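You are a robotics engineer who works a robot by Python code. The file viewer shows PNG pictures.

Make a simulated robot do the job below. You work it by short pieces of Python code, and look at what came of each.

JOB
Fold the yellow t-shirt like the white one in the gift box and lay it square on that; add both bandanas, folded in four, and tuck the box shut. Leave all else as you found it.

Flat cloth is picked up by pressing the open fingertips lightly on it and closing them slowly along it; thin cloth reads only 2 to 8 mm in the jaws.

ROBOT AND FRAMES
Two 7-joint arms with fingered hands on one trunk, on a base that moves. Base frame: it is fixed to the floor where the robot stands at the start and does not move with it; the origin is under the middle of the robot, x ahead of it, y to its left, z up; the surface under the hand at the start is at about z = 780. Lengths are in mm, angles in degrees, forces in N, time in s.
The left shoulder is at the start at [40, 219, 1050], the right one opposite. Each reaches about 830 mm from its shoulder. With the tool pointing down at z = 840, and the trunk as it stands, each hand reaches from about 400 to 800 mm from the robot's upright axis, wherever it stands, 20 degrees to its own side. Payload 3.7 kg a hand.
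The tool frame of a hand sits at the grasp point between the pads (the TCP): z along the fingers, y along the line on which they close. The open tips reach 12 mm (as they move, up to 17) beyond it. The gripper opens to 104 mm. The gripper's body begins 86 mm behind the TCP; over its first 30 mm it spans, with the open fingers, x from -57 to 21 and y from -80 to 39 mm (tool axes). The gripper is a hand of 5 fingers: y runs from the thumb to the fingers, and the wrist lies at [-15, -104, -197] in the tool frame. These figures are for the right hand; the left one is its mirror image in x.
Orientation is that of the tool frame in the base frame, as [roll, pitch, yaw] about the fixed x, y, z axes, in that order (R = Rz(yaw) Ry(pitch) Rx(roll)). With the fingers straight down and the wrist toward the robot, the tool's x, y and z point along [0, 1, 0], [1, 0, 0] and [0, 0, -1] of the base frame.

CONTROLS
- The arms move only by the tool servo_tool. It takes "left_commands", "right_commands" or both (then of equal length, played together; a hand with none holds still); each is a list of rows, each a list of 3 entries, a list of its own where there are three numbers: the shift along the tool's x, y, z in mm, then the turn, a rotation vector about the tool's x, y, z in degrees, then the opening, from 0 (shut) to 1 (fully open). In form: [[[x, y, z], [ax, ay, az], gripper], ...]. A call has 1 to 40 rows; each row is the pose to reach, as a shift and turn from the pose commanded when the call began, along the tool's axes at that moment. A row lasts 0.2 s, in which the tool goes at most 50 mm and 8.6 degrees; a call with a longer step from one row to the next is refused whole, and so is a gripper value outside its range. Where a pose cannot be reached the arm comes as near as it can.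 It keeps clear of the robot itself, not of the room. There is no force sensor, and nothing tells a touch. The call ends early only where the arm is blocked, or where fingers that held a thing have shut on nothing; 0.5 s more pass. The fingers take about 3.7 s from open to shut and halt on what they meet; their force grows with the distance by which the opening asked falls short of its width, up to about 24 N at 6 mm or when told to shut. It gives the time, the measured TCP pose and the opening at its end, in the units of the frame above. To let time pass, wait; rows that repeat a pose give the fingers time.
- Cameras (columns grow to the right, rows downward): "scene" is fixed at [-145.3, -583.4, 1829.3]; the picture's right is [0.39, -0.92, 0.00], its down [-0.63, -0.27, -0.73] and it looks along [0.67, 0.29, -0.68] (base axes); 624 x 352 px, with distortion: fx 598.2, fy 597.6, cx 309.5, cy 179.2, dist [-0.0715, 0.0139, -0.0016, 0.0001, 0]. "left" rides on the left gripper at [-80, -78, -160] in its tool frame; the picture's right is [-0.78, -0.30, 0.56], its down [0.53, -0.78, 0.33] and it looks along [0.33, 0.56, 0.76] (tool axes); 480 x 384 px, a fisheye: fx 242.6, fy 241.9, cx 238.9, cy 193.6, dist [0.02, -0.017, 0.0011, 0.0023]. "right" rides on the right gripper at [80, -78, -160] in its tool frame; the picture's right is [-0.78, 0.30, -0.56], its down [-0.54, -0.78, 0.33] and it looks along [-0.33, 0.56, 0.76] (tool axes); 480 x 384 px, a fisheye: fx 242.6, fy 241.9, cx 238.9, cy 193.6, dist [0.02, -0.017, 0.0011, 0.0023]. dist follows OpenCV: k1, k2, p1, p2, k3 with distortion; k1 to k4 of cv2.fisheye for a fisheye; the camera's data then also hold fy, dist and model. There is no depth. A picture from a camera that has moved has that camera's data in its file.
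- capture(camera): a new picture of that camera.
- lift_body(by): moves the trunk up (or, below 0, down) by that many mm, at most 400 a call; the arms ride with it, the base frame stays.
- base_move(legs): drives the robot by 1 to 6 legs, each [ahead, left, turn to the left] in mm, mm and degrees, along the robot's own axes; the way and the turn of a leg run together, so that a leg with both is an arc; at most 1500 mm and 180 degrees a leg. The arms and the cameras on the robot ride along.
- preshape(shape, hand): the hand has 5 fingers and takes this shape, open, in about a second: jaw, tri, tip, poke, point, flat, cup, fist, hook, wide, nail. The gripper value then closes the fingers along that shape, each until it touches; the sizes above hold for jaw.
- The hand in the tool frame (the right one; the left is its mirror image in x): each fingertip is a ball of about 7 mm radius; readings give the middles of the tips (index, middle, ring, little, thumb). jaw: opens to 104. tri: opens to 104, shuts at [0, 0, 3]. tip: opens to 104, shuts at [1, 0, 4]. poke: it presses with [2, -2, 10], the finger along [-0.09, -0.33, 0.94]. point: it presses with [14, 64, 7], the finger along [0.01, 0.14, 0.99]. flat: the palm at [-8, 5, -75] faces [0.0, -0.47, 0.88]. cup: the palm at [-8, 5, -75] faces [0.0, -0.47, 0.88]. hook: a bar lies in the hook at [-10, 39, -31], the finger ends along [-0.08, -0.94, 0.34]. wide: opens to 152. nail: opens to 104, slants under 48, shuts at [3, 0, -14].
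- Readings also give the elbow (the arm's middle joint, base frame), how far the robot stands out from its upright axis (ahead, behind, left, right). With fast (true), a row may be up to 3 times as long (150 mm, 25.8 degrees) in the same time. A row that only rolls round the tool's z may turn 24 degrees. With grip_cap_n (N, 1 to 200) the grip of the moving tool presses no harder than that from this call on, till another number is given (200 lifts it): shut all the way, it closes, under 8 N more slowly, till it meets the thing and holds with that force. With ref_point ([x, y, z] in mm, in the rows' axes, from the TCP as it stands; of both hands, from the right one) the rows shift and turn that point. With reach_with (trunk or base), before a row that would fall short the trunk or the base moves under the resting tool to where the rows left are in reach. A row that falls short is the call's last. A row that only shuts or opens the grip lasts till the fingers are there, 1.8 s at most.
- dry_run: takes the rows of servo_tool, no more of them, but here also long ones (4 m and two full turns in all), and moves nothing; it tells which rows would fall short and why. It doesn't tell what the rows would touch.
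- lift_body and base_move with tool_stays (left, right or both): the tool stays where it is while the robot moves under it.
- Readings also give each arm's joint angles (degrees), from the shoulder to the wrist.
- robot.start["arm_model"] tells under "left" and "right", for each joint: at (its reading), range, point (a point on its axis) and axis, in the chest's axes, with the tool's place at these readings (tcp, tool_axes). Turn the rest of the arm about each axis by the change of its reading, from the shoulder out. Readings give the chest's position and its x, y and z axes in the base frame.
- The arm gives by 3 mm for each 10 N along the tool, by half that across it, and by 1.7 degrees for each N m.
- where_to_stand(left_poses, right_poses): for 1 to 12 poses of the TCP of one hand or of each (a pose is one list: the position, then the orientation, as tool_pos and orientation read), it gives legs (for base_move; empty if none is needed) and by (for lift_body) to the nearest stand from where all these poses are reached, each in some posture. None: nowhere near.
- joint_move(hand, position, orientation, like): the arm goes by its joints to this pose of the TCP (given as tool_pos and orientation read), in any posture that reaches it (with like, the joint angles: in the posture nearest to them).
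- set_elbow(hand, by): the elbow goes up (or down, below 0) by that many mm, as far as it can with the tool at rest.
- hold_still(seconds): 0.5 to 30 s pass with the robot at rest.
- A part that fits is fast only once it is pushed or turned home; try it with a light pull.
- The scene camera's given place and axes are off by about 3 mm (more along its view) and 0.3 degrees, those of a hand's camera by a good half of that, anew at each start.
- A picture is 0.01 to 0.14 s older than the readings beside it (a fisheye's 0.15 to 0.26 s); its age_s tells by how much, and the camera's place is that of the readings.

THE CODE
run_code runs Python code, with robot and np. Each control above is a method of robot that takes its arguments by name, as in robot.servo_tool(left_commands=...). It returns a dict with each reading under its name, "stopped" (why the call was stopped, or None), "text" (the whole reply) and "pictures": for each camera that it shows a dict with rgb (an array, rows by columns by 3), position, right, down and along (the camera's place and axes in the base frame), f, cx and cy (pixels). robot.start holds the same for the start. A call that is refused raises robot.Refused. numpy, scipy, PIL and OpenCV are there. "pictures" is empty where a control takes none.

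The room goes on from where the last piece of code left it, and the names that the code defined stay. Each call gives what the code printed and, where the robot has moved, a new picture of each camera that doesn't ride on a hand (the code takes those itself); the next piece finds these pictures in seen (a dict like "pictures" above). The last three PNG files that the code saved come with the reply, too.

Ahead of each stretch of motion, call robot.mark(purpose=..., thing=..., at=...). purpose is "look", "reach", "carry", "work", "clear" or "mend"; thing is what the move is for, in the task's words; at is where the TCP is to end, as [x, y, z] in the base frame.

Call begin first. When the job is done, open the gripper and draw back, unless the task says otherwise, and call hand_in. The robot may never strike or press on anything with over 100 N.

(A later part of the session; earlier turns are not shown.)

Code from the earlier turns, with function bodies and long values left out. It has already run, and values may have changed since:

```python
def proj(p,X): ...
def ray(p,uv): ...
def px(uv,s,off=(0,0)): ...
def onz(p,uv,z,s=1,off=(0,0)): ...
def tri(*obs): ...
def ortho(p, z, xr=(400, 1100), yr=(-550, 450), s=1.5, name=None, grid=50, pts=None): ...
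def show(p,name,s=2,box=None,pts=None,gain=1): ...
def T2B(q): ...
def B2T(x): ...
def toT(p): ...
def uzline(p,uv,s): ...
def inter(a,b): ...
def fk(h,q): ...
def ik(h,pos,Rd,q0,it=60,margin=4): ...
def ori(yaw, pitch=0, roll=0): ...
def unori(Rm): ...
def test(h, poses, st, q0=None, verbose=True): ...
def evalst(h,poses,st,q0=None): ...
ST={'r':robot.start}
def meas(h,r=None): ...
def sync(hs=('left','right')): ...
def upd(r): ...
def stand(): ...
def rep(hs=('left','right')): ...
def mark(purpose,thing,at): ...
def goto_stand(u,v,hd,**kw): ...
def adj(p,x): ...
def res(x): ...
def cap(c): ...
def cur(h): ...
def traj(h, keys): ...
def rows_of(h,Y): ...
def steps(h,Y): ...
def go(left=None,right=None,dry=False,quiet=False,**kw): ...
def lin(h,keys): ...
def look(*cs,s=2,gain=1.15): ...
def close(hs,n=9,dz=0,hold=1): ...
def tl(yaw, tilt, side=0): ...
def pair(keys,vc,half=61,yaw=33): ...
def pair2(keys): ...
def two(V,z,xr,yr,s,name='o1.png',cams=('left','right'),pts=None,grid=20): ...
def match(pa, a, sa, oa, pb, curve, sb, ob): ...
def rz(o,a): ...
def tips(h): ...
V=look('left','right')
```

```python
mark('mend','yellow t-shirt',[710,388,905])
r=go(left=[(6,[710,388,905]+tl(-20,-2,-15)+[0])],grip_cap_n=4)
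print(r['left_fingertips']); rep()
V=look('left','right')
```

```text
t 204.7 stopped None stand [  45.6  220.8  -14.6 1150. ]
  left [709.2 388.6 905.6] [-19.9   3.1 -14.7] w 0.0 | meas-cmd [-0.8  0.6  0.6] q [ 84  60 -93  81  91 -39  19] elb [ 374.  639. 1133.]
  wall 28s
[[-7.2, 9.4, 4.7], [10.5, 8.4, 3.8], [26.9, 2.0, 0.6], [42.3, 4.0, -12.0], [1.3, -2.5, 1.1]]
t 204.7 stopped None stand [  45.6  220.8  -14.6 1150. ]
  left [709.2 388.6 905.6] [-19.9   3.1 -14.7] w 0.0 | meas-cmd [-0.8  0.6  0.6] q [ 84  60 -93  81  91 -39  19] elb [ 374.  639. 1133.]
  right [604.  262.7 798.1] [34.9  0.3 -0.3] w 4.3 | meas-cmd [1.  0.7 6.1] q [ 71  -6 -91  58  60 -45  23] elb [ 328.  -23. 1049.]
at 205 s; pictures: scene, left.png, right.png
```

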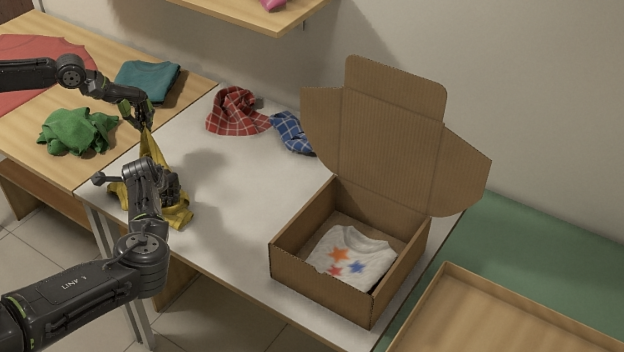

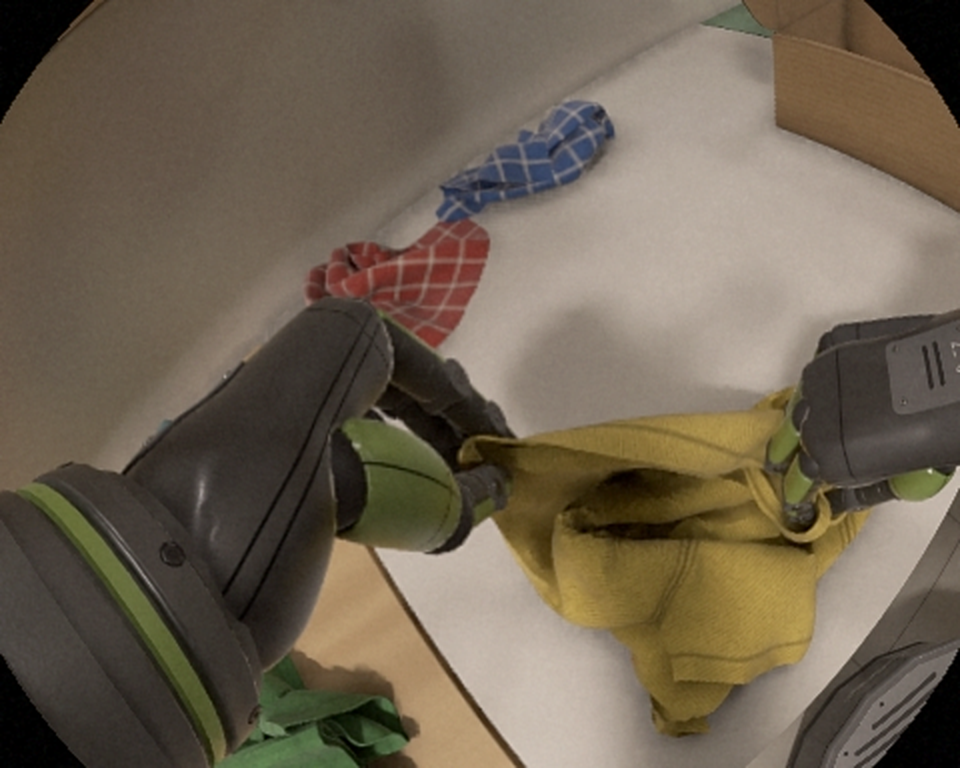

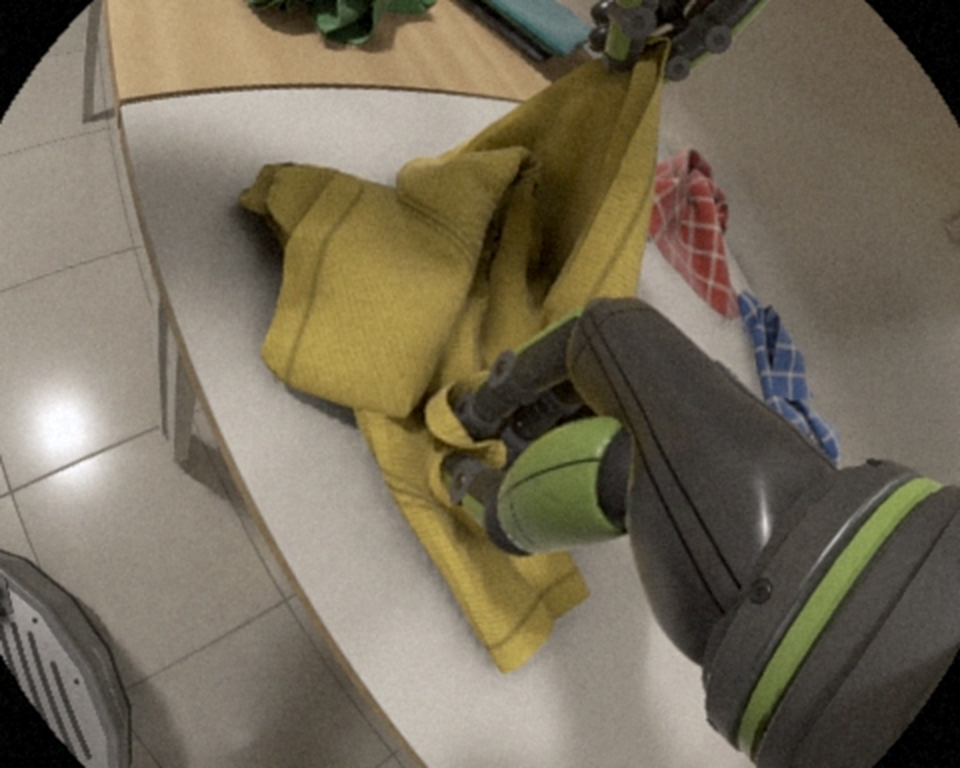

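```python
st=stand()
qR=np.array(ST['r']['right_joint angles']);qL=np.array(ST['r']['left_joint angles'])
rd=lambda o:[round(float(x),1) for x in o]
KL=[(3,[690,385,930]+rd(tl(-22,0,-13))+[0]),(9,[610,370,1090]+rd(tl(-22,10,-8))+[0]),(13,[530,367,1175]+rd(tl(-22,15,-8))+[0]),(15,[492,367,1160]+rd(tl(-22,10,-8))+[0]),(20,[482,367,1010]+rd(tl(-22,0,-8))+[0])]
KR=[(3,[610,235,860,30,0,0,0]),(9,[600,112,1085]+rd(tl(15,10,5))+[0]),(13,[530,103,1175]+rd(tl(10,15,8))+[0]),(15,[492,103,1160]+rd(tl(10,10,8))+[0]),(20,[482,103,1010]+rd(tl(10,0,8))+[0])]
test('left',[k[1][:6] for k in KL],st,qL);test('right',[k[1][:6] for k in KR],st,qR)
r=go(left=KL,right=KR,dry=True)
```

```text
left [690, 385, 930, -21.5, 4.8, -12.1] err 0.0 [ 87.  64. -93.  89.  85. -41.  24.] elbow [ 362.  652. 1141.] wrist [ 599.  481. 1110.]
left [610, 370, 1090, -20.9, 12.2, -3.8] err 0.2 [105.  71. -87. 115.  74. -64.  43.] elbow [ 325.  681. 1183.] wrist [ 486.  447. 1259.]
left [530, 367, 1175, -20.7, 16.8, -2.0] err 0.0 [117.  74. -78. 126.  80. -78.  49.] elbow [ 305.  691. 1202.] wrist [ 391.  443. 1333.]
left [492, 367, 1160, -20.9, 12.2, -3.8] err 0.0 [118.  76. -77. 131.  86. -81.  52.] elbow [ 296.  697. 1199.] wrist [ 368.  444. 1329.]
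left [482, 367, 1010, -21.8, 3.0, -7.4] err 0.0 [101.  83. -89. 138.  72. -66.  55.] elbow [ 273.  713. 1161.] wrist [ 391.  447. 1198.]
right [610, 235, 860, 30, 0, 0] err 0.0 [ 77.  -1. -88.  66.  60. -53.  29.] elbow [ 334.  -50. 1080.] wrist [ 527.  170. 1057.]
right [600, 112, 1085, 14.3, 10.9, 2.3] err 0.0 [ 94.  21. -76.  91.  64. -68.  44.] elbow [ 297. -167. 1178.] wrist [ 470.   55. 1258.]
right [530, 103, 1175, 8.2, 16.1, 5.5] err 0.0 [102.  28. -69. 106.  67. -78.  58.] elbow [ 267. -197. 1220.] wrist [ 382.   47. 1333.]
right [492, 103, 1160, 8.7, 11.2, 6.3] err 0.0 [102.  30. -69. 111.  72. -81.  61.] elbow [ 259. -207. 1220.] wrist [ 359.   46. 1330.]
right [482, 103, 1010, 9.9, 1.4, 7.9] err 0.0 [ 88.  33. -78. 116.  64. -74.  63.] elbow [ 259. -218. 1147.] wrist [ 382.   43. 1201.]
{'left': (np.float64(40.1), np.float64(3.0)), 'right': (np.float64(49.7), np.float64(3.8))}
every row is in reach
left fingertips at the last pose, as now bent (base frame): [[544.0, 261.0, 1006.0], [552.0, 277.0, 1005.0], [556.0, 294.0, 1007.0], [565.0, 308.0, 1017.0], [538.0, 275.0, 1009.0]]
right fingertips at the last pose, as now bent (base frame): [[503.0, 22.0, 1008.0], [499.0, 3.0, 1007.0], [495.0, -14.0, 1007.0], [497.0, -30.0, 1017.0], [491.0, 16.0, 1011.0]]
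at 205 s; pictures: scene
```

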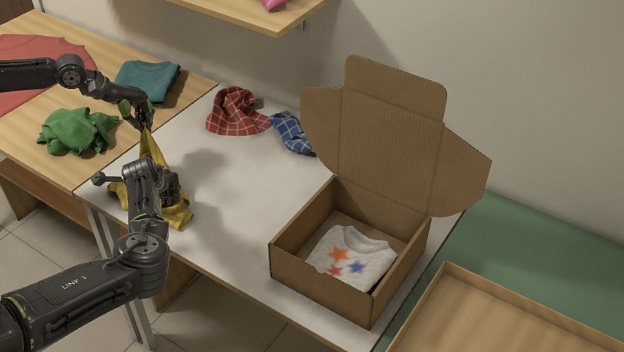

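```python
mark('work','yellow t-shirt',[495,367,1170])
KL=[(3,[690,385,930]+tl(-22,0,-13)+[0]),(10,[610,370,1090]+tl(-22,10,-8)+[0]),(15,[500,367,1170]+tl(-22,12,-8)+[0])]
KR=[(3,[610,235,860,30,0,0,0]),(10,[600,112,1085]+tl(15,10,5)+[0]),(15,[500,103,1170]+tl(10,12,8)+[0])]
r=go(left=KL,right=KR,grip_cap_n=10)
V=look('scene','left','right')
```

```text
t 209.0 stopped None stand [  45.6  220.8  -14.6 1150.1]
  left [ 498.5  366.1 1170.1] [-20.7  13.9  -3.2] w 0.0 | meas-cmd [-1.5 -0.9  0.1] q [119  75 -77 130  85 -82  52] elb [ 298.  695. 1204.]
  right [ 499.5  102.  1170. ] [ 8.6 13.   5.9] w 3.0 | meas-cmd [-0.5 -1.   0. ] q [104  30 -69 110  71 -81  60] elb [ 256. -206. 1225.]
  wall 45s
at 210 s; pictures: scene, scene_z.png, left.png, right.png
```

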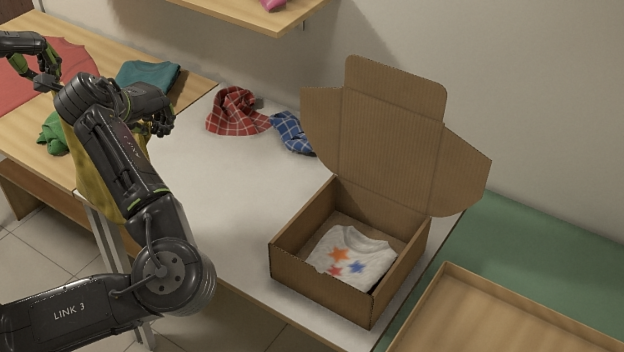

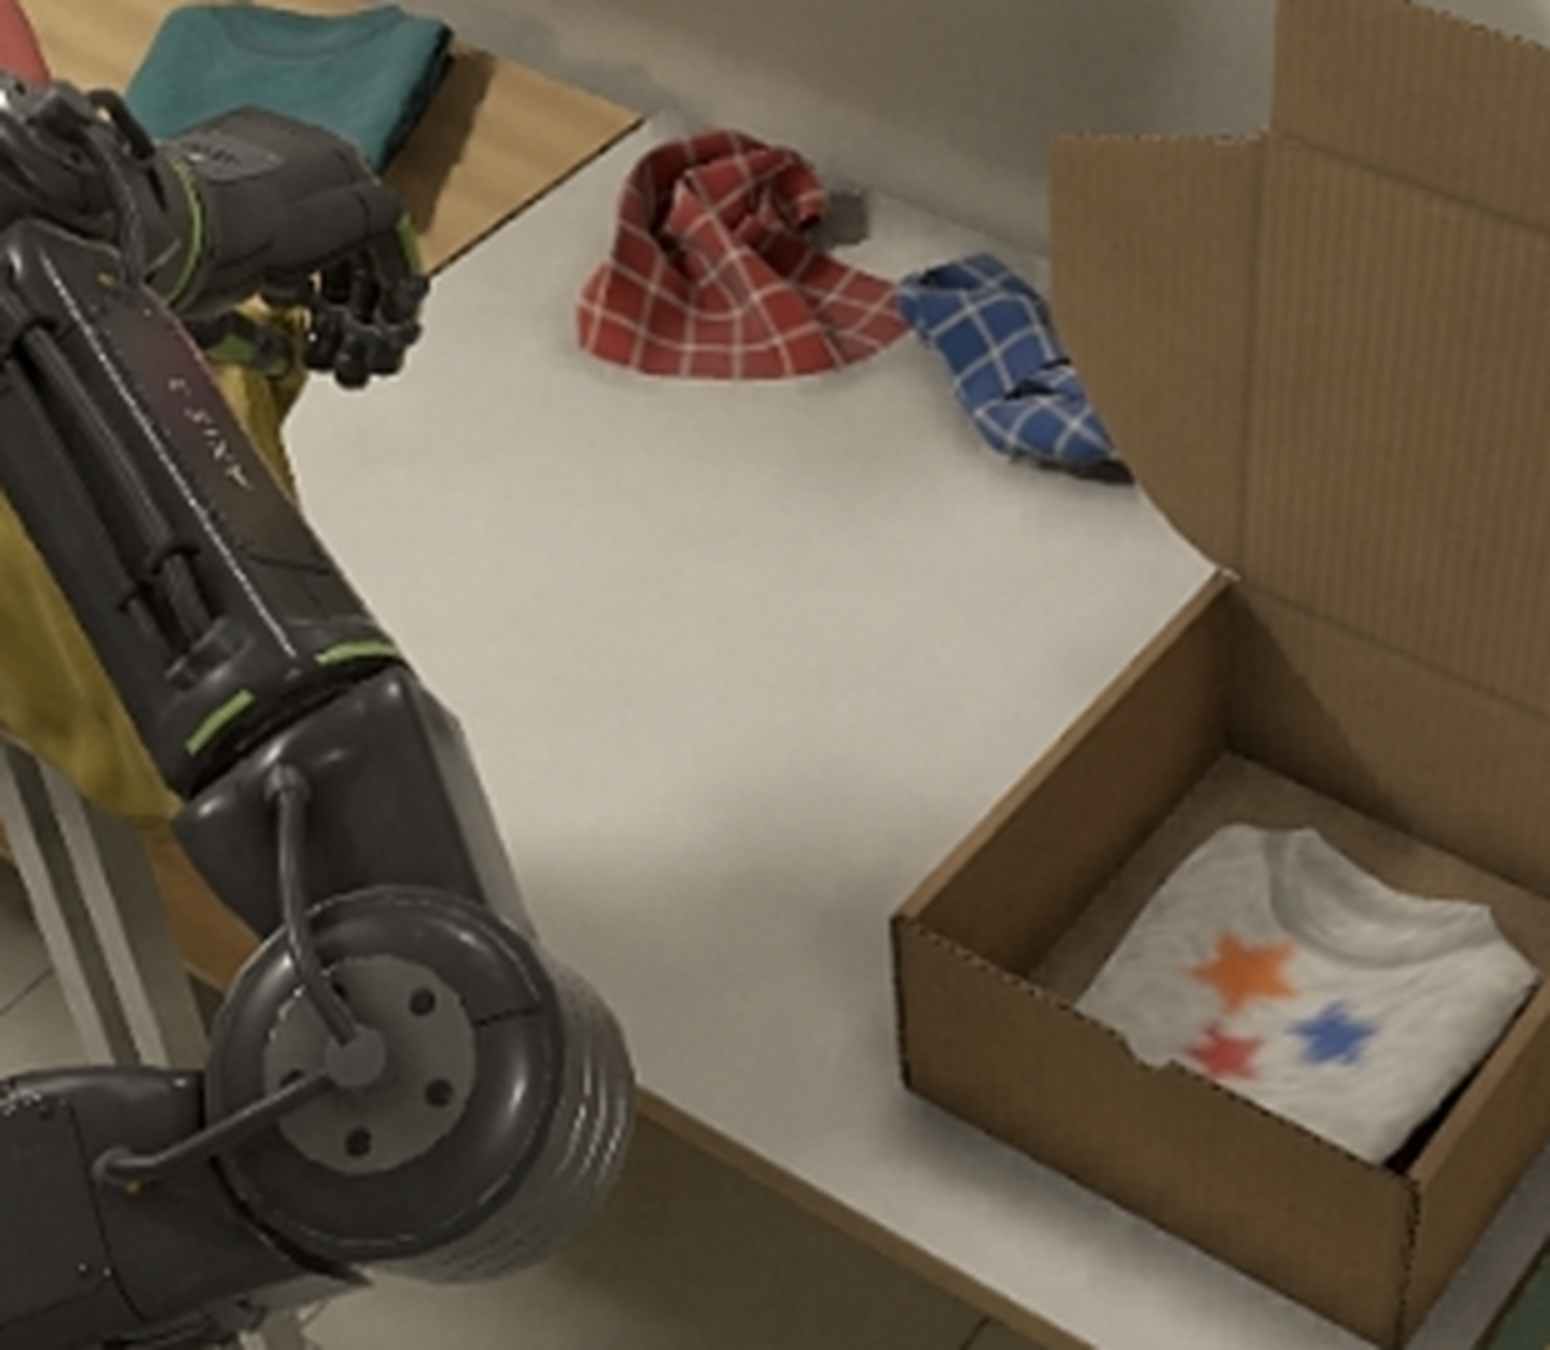

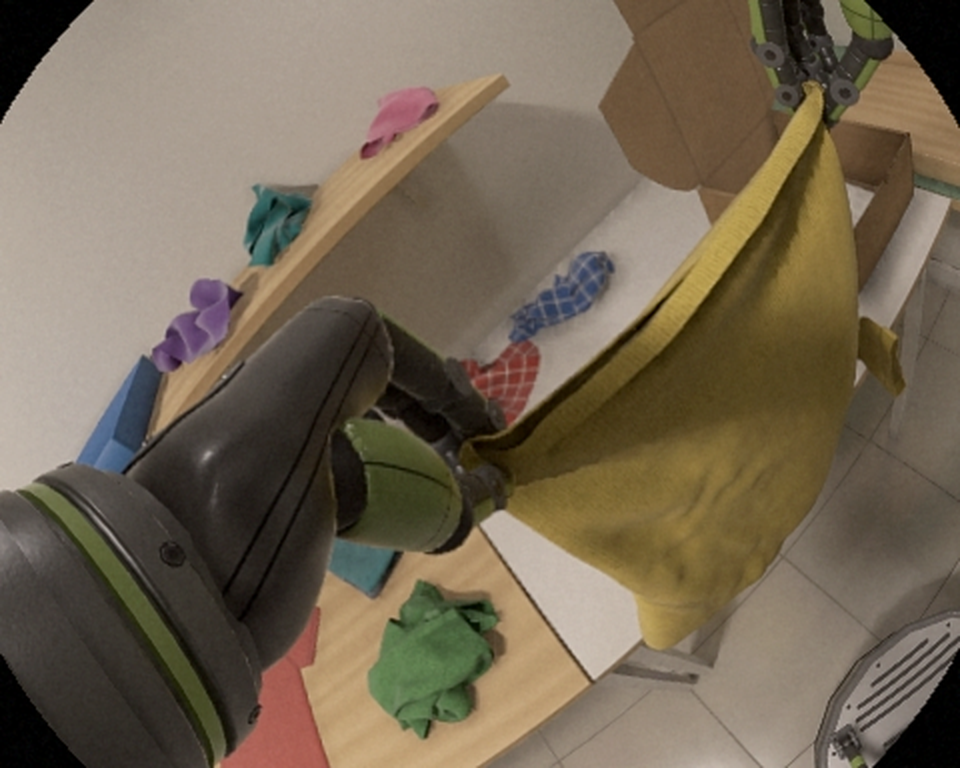

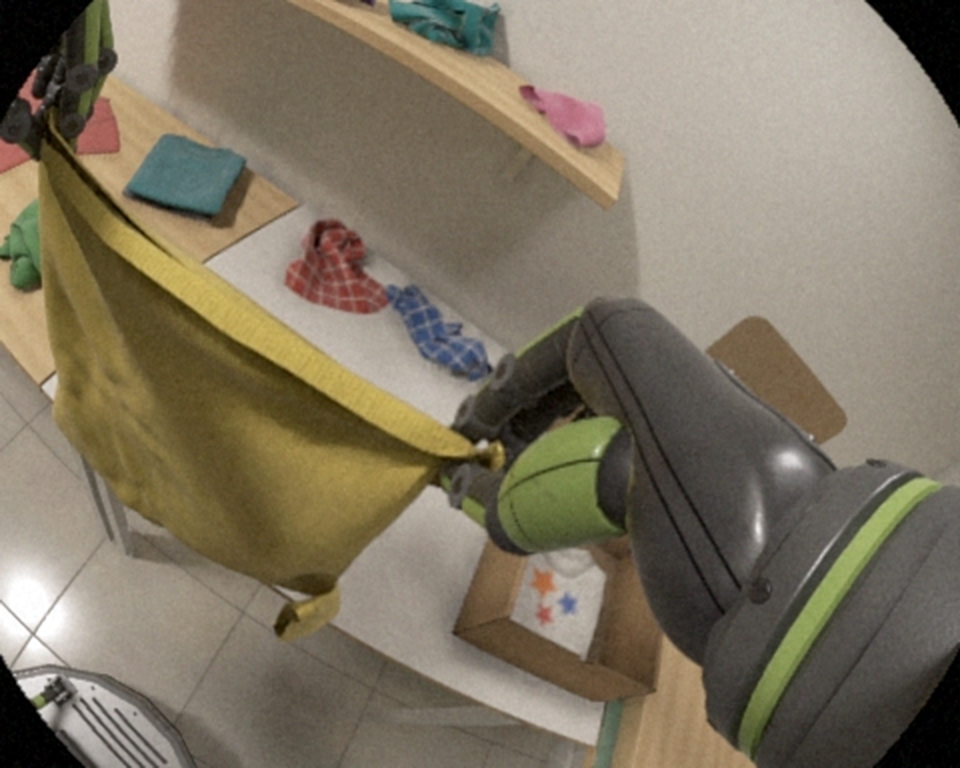

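```python
mark('work','yellow t-shirt',[884,368,803])
r=go(left=[(1,[488,367,1150]+tl(-22,11,-8)+[0]),(5,[484,368,1010]+tl(-22,0,-8)+[0])],right=[(1,[488,103,1150]+tl(10,11,8)+[0]),(5,[484,102,1010]+tl(10,0,8)+[0])])
r=goto_stand(250,226,-14.6); rep()
V=look('scene','left','right')
```

```text
t 211.5 stopped None stand [  45.6  220.8  -14.6 1149.5]
  left [ 482.9  367.2 1010.2] [-21.6   3.1  -7.6] w 0.0 | meas-cmd [-1.1 -0.8  0.2] q [100  83 -88 138  72 -66  55] elb [ 273.  714. 1160.]
  right [ 482.8  102.1 1009.8] [10.   1.3  7.7] w 3.0 | meas-cmd [-1.2  0.1 -0.2] q [ 90  33 -79 116  65 -74  63] elb [ 255. -219. 1152.]
  wall 12s
t 213.8 stopped None stand [ 247.3  232.6  -14.9 1149.4]
  left [ 686.5  373.1 1010. ] [-21.6   3.1  -7.6] w 0.0 | meas-cmd [0. 0. 0.] q [100  83 -88 138  72 -66  56] elb [ 477.  720. 1161.]
  right [ 686.9  108.  1010.1] [10.   1.5  7.9] w 3.0 | meas-cmd [0. 0. 0.] q [ 90  33 -79 116  65 -73  63] elb [ 459. -214. 1152.]
at 215 s; pictures: scene, scene_z.png, left.png, right.png
```

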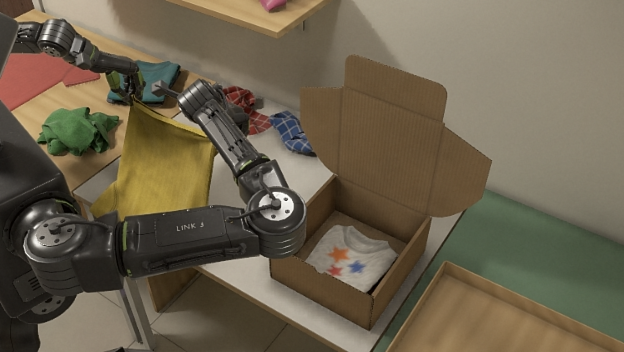

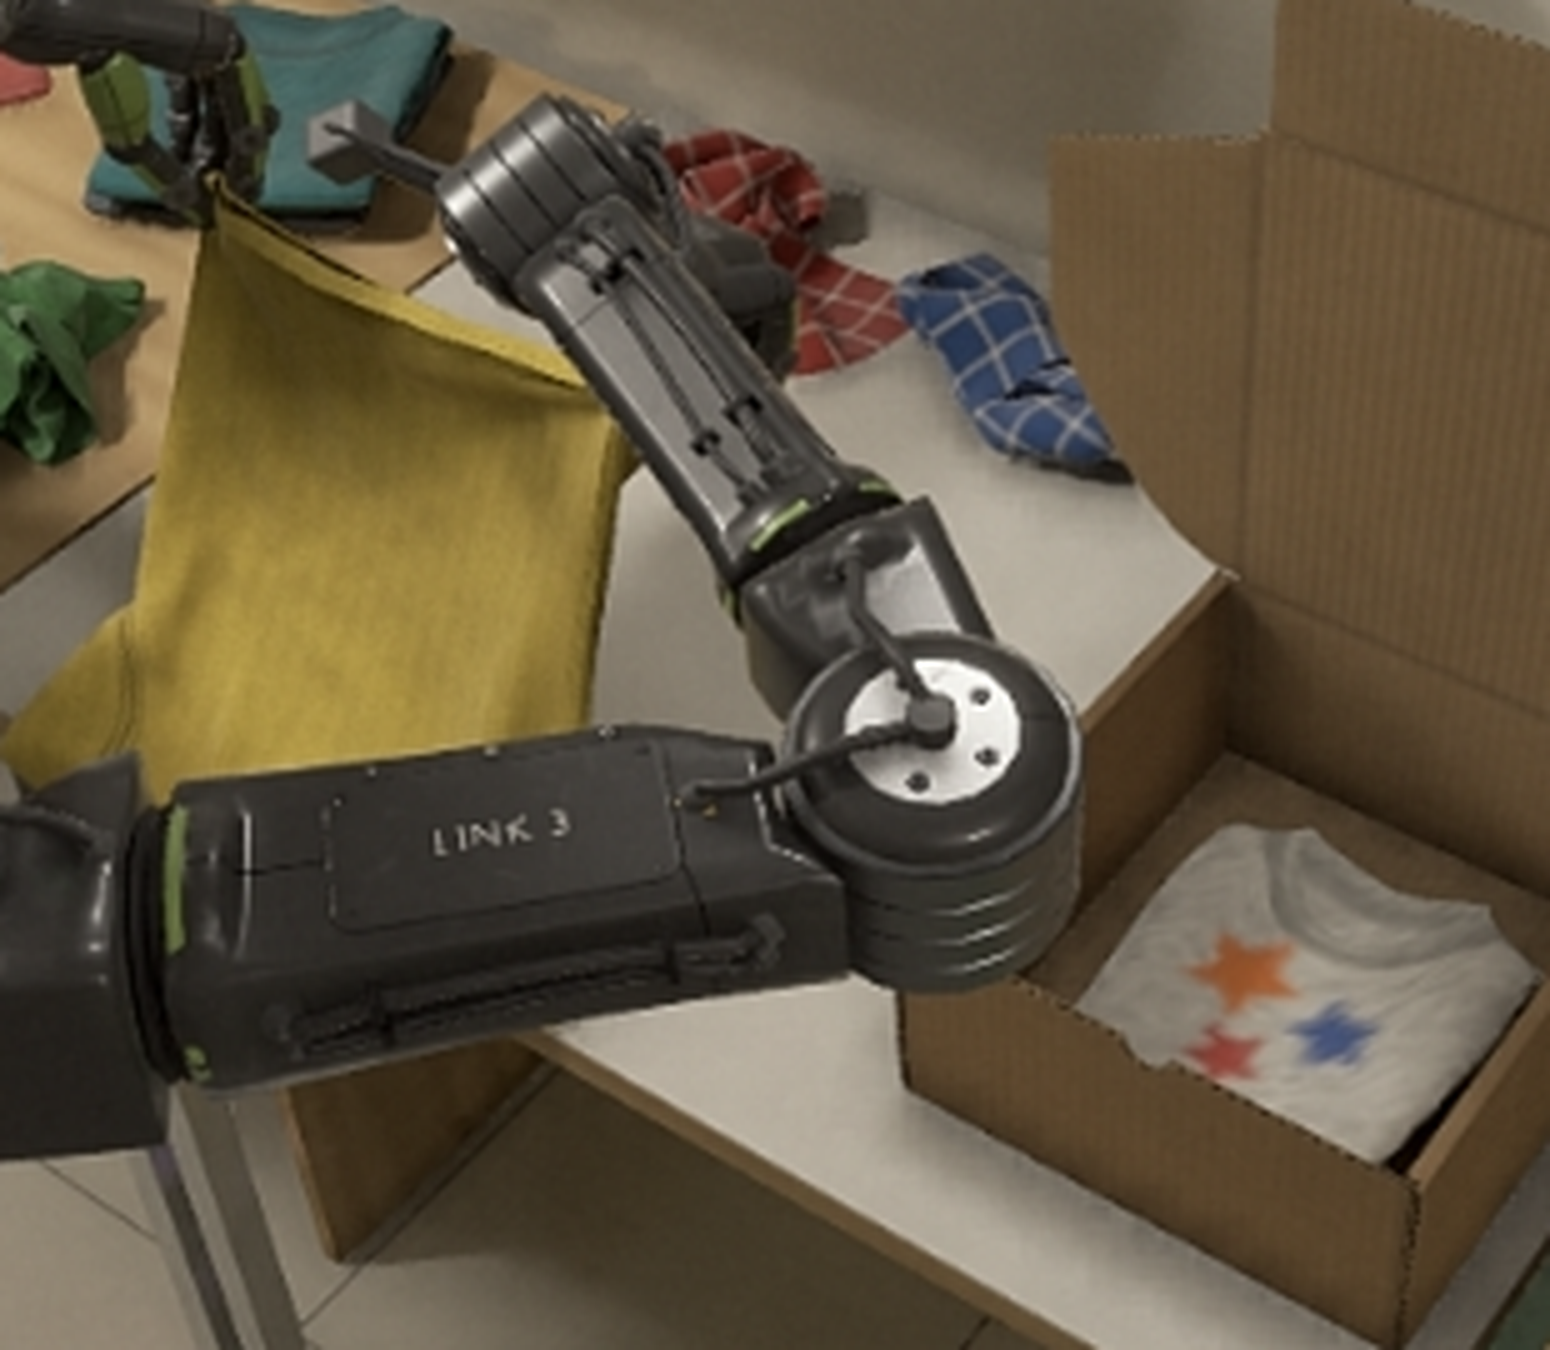

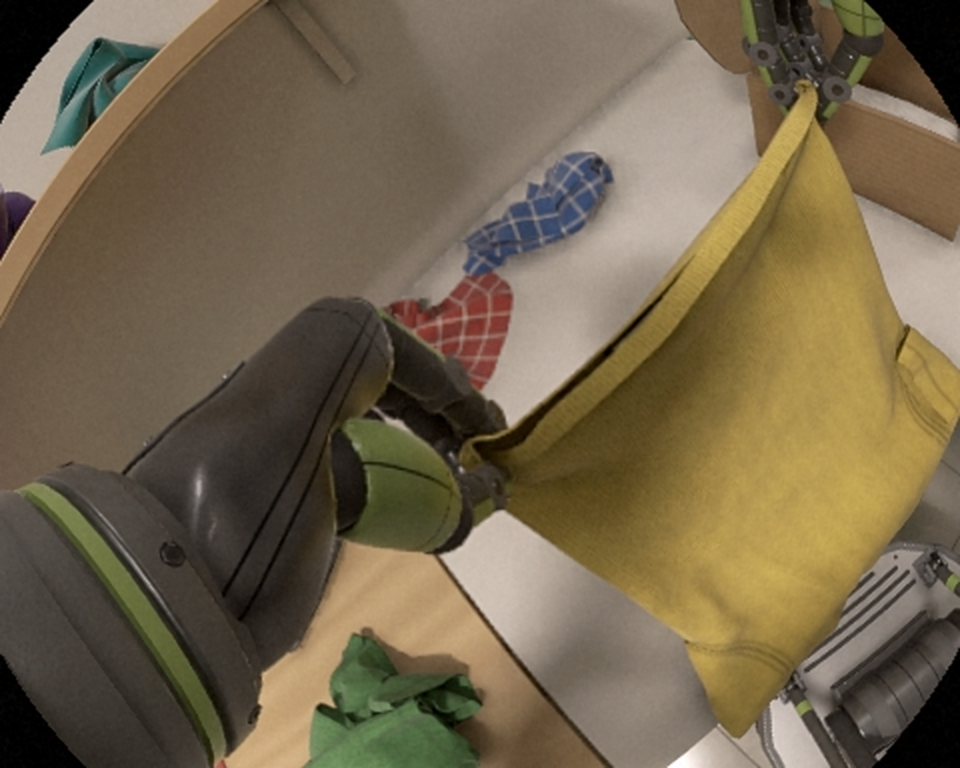

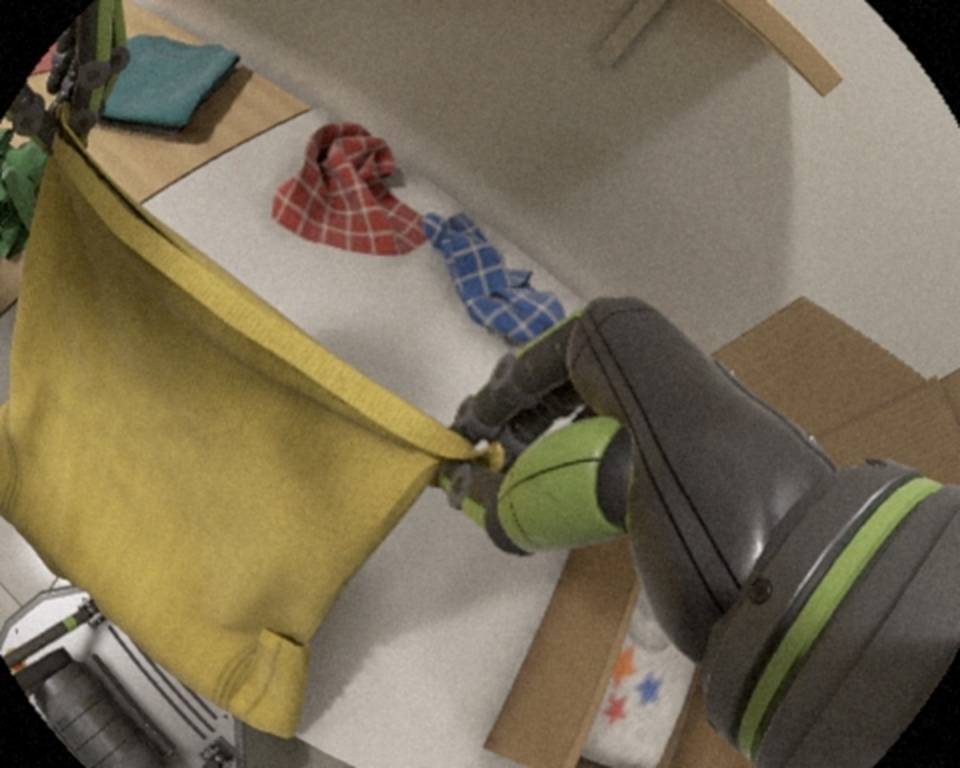

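```python
r=go(left=[(4,[800,375,925]+tl(-22,0,-6)+[0]),(7,[868,377,845]+tl(-22,3,-3)+[0]),(9,[882,378,812]+tl(-22,5,0)+[0])],right=[(4,[800,106,925]+tl(8,0,5)+[0]),(7,[868,104,845]+tl(6,3,2)+[0]),(9,[882,103,812]+tl(5,5,0)+[0])])
V=look('scene','left','right')
two(V,785,(480,940),(-20,500),1.5,grid=50)
```

```text
t 218.1 stopped None stand [ 247.3  232.6  -14.9 1149.8]
  left [882.3 377.9 811.2] [-22.1   4.4   1.8] w 0.0 | meas-cmd [ 0.3 -0.1 -0.8] q [ 76  57 -98  92  48 -38  49] elb [ 583.  633. 1103.]
  right [882.2 103.  811.6] [ 5.1  4.9 -0.5] w 3.0 | meas-cmd [ 0.2 -0.  -0.4] q [ 73   6 -90  58  46 -47  47] elb [ 521.  -83. 1058.]
  wall 31s
at 218 s; pictures: scene, left.png, right.png, o1.png
```

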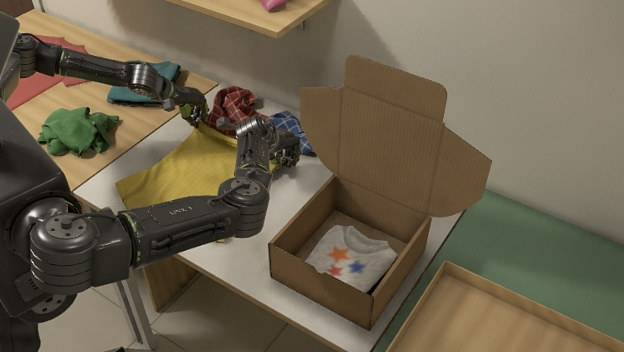

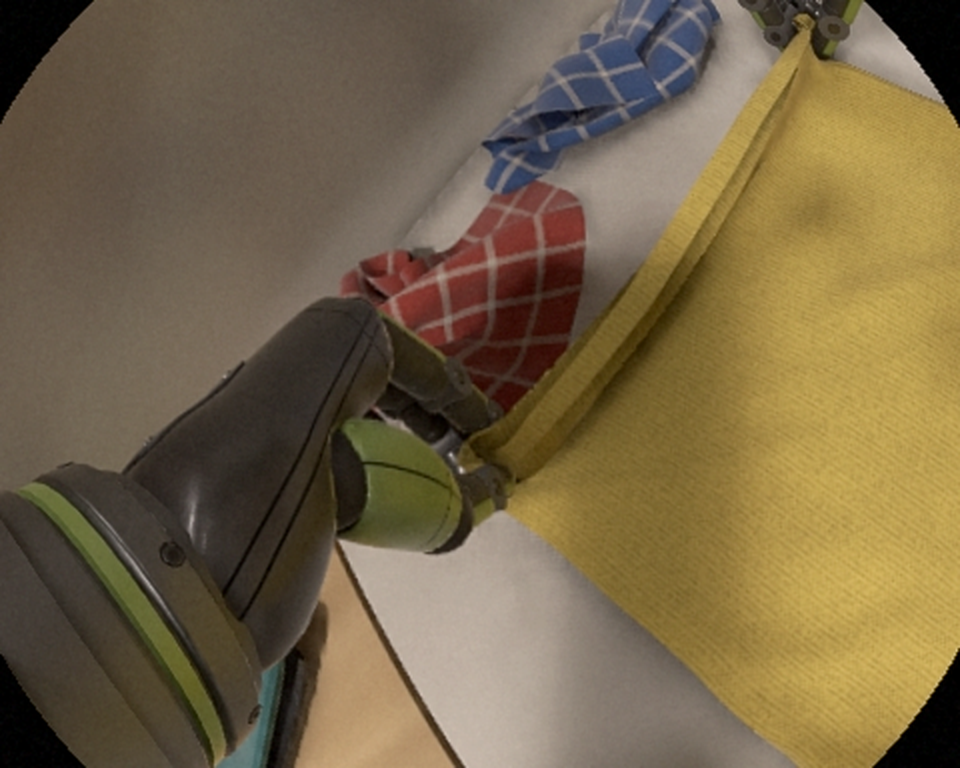

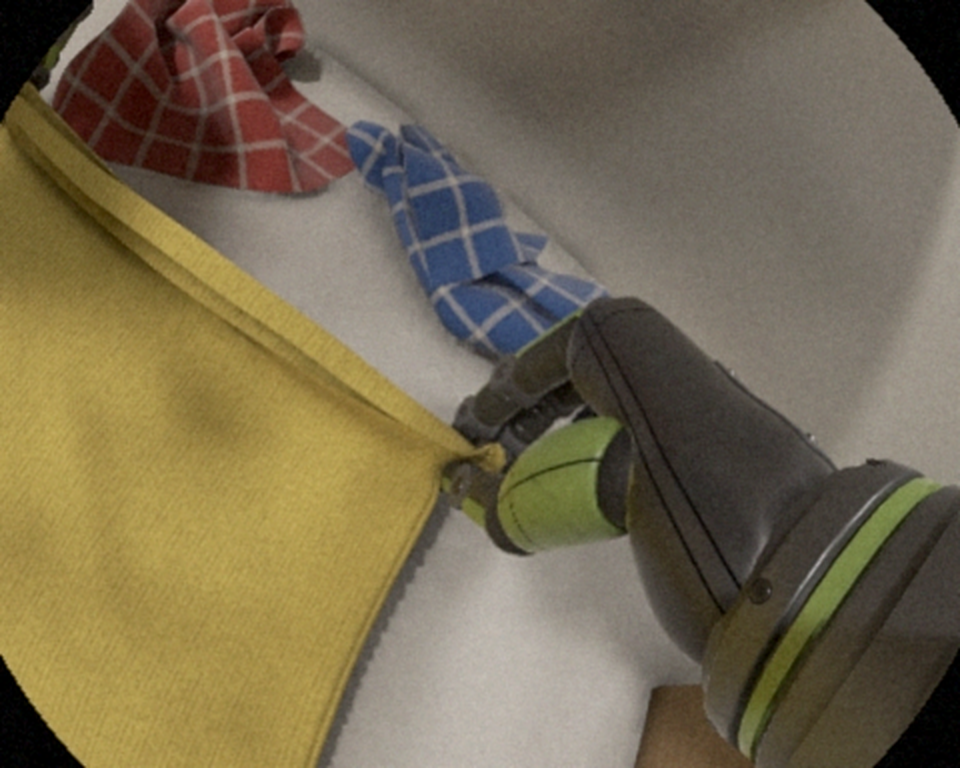

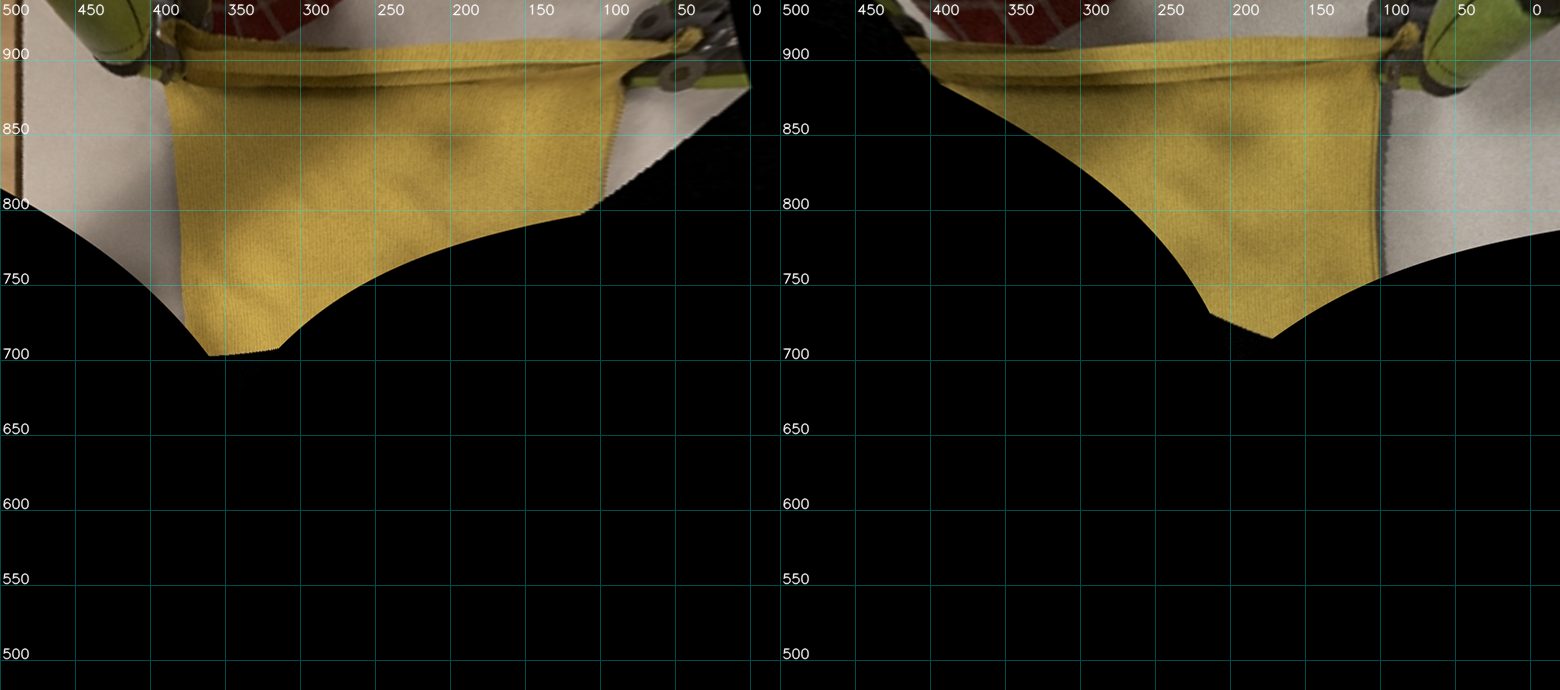

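```python
st=stand()
qR=np.array(ST['r']['right_joint angles']);qL=np.array(ST['r']['left_joint angles'])
test('right',[[886,103,800]+rd(tl(5,-12,0)),[640,330,890,55,0,0],[600,455,790,70,-10,0],[600,455,790,55,-10,0],[600,320,920,65,10,0],[600,190,805,70,35,0]],st,qR)
test('left',[[886,378,800]+rd(tl(-22,-20,0)),[882,320,850]+rd(tl(-15,-15,15)),[882,265,805]+rd(tl(-5,-10,30))],st,qL)
```

```text
right [886, 103, 800, 5.1, -12.0, 1.1] err 5.5 [ 76. -12. -88.  18.  76. -53.  13.] elbow [ 538.   20. 1076.] wrist [ 819.   78. 1014.]
right [640, 330, 890, 55, 0, 0] err 0.0 [ 84.   0. -95.  98.  62. -54.  36.] elbow [ 538.  -51. 1113.] wrist [ 592.  236. 1087.]
right [600, 455, 790, 70, -10, 0] err 103.2 [ 41. -18. -67.  74.  32. -79.   1.] elbow [452.  71. 932.] wrist [612. 310. 987.]
right [600, 455, 790, 55, -10, 0] err 31.4 [ 52. -18. -86.  79.  41. -65.  25.] elbow [487.  63. 971.] wrist [563. 346. 993.]
right [600, 320, 920, 65, 10, 0] err 0.1 [ 61.   8. -74. 112.  53. -65.  16.] elbow [ 493.  -81. 1002.] wrist [ 556.  189. 1096.]
right [600, 190, 805, 70, 35, 0] err 0.0 [ 44.  40. -80. 106. 115. -20. -69.] elbow [ 356. -216.  970.] wrist [546.  -2. 907.]
left [886, 378, 800, -23.3, -18.5, -7.8] err 0.0 [  82.   43. -103.   62.   97.  -51.   13.] elbow [ 627.  570. 1111.] wrist [ 868.  431. 1016.]
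left [882, 320, 850, -11.2, -18.0, 11.2] err 0.0 [  93.   32. -112.   71.   78.  -64.   43.] elbow [ 651.  511. 1157.] wrist [ 839.  304. 1069.]
left [882, 265, 805, 0.6, -11.2, 29.6] err 0.0 [  87.   10. -118.   55.   66.  -75.   59.] elbow [ 656.  394. 1122.] wrist [ 815.  180. 1001.]
at 218 s; pictures: none, as the robot has not moved
```

```python
print([l for l in ST['r']['text'].split('\n') if 'stand' in l or 'out' in l])
print({k:v for k,v in ST['r'].items() if 'out' in k or 'reach' in k})
def best(h,poses,st):
    out=[]
    for q0 in (np.array(ST['r'][h+'_joint angles']),np.array([80,5,-95,90,60,-55,35.])):
        out.append(evalst(h,poses,st,q0))
    return min(out,key=lambda x:(x[0],-x[1]))
RS=[[640,330,890,55,0,0],[600,450,790,55,0,0],[600,320,920,60,15,0],[600,190,805,65,35,0]]
LS=[[886,378,800]+rd(tl(-22,-10,0)),[882,320,850]+rd(tl(-15,-5,10)),[882,265,805]+rd(tl(-10,0,20))]
for s_ in [(247,233,-15,1150),(247,233,-5,1150),(247,233,0,1150),(247,290,-10,1150),(247,330,-15,1150),(230,290,-5,1150),(247,233,-5,1100),(247,270,-5,1100)]:
    print(s_,best('right',RS,s_),best('left',LS,s_))
```

```text
["left joints allow a turn about the tool's z of: [10.0, -150.0]", "right joints allow a turn about the tool's z of: [60.0, -20.0]", 'stands out: [700.0, 350.0, 540.0, 300.0]']
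{'stands out': [700.0, 350.0, 540.0, 300.0], "left joints allow a turn about the tool's z of": [10.0, -150.0], "right joints allow a turn about the tool's z of": [60.0, -20.0], 'left hand out of reach, approached as far as the arm can': 'row 13 (row 13: joint 4 at its end (1 is at the shoulder); short by 12.0 mm and 2.0 degrees)'}
(247, 233, -15, 1150) (np.float64(0.2), 4, 990, 78, 116) (np.float64(0.0), 43, 1091, 75, 83)
(247, 233, -5, 1150) (np.float64(0.3), 13, 1010, 86, 123) (np.float64(0.0), 31, 1096, 61, 71)
(247, 233, 0, 1150) (np.float64(0.0), 17, 1007, 89, 127) (np.float64(0.0), 24, 1074, 53, 63)
(247, 290, -10, 1150) (np.float64(0.0), 18, 1023, 93, 125) (np.float64(0.0), 29, 1096, 58, 72)
(247, 330, -15, 1150) (np.float64(0.0), 6, 1030, 96, 124) (np.float64(0.0), 31, 1081, 57, 73)
(230, 290, -5, 1150) (np.float64(0.0), 18, 1025, 94, 126) (np.float64(0.0), 18, 1087, 41, 58)
(247, 233, -5, 1100) (np.float64(0.0), 13, 990, 90, 125) (np.float64(0.0), 33, 1071, 65, 73)
(247, 270, -5, 1100) (np.float64(0.0), 15, 1008, 97, 129) (np.float64(0.0), 28, 1050, 59, 69)
at 218 s; pictures: none, as the robot has not moved
```

```python
for yw in (50,62,75):
    r=go(right=[(3,[880,105,850,5,0,0,0.3]),(11,[660,300,890,yw-10,0,0,0.35]),(17,[600,450,830,yw,0,0,0.35]),(19,[600,450,790,yw,0,0,0.35]),(26,[600,320,920,yw,15,0,0]),(33,[600,190,805,yw,35,0,0])],dry=True)
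```

```text
{'right': (np.float64(49.1), np.float64(6.0))}
every row is in reach
right fingertips at the last pose, as now bent (base frame): [[629.0, 90.0, 807.0], [637.0, 73.0, 806.0], [644.0, 58.0, 807.0], [649.0, 43.0, 818.0], [623.0, 78.0, 803.0]]
{'right': (np.float64(49.1), np.float64(8.2))}
every row is in reach
right fingertips at the last pose, as now bent (base frame): [[627.0, 91.0, 807.0], [637.0, 76.0, 806.0], [647.0, 62.0, 807.0], [656.0, 49.0, 818.0], [622.0, 78.0, 803.0]]
{'right': (np.float64(49.1), np.float64(10.6))}
every row is in reach
right fingertips at the last pose, as now bent (base frame): [[623.0, 91.0, 807.0], [637.0, 78.0, 806.0], [650.0, 68.0, 807.0], [661.0, 57.0, 818.0], [622.0, 77.0, 803.0]]
at 218 s; pictures: scene
```

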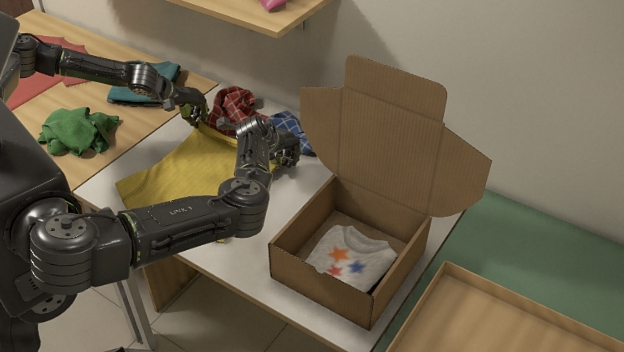

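```python
mark('reach','yellow t-shirt',[625,385,880])
r=go(left=[(3,[884,379,803]+tl(-22,-12,0)+[0]),(21,[884,379,803]+tl(-22,-12,0)+[0])],
     right=[(3,[883,102,800]+tl(5,-7,0)+[0]),(7,[886,100,803]+tl(5,-7,0)+[0.3]),(10,[878,108,850,7,-3,0,0.35]),(21,[625,385,880,56,0,0,0.38])])
V=look('scene','left','right')
two(V,785,(480,940),(-20,520),1.45,grid=50,cams=('scene','right'))
```

```text
t 222.9 stopped None stand [ 247.3  232.6  -14.9 1148.8]
  left [884.1 379.3 802.8] [-22.4 -11.1  -4.6] w 0.0 | meas-cmd [ 0.1  0.3 -0.2] q [  81   50 -101   75   82  -46   24] elb [ 610.  597. 1111.]
  right [624.7 384.8 879.6] [56.  -0.1 -0.2] w 38.9 | meas-cmd [-0.3 -0.2 -0.4] q [ 79  -9 -93  93  57 -58  38] elb [ 542.   -2. 1088.]
  wall 49s
at 223 s; pictures: scene, left.png, right.png, o1.png
```

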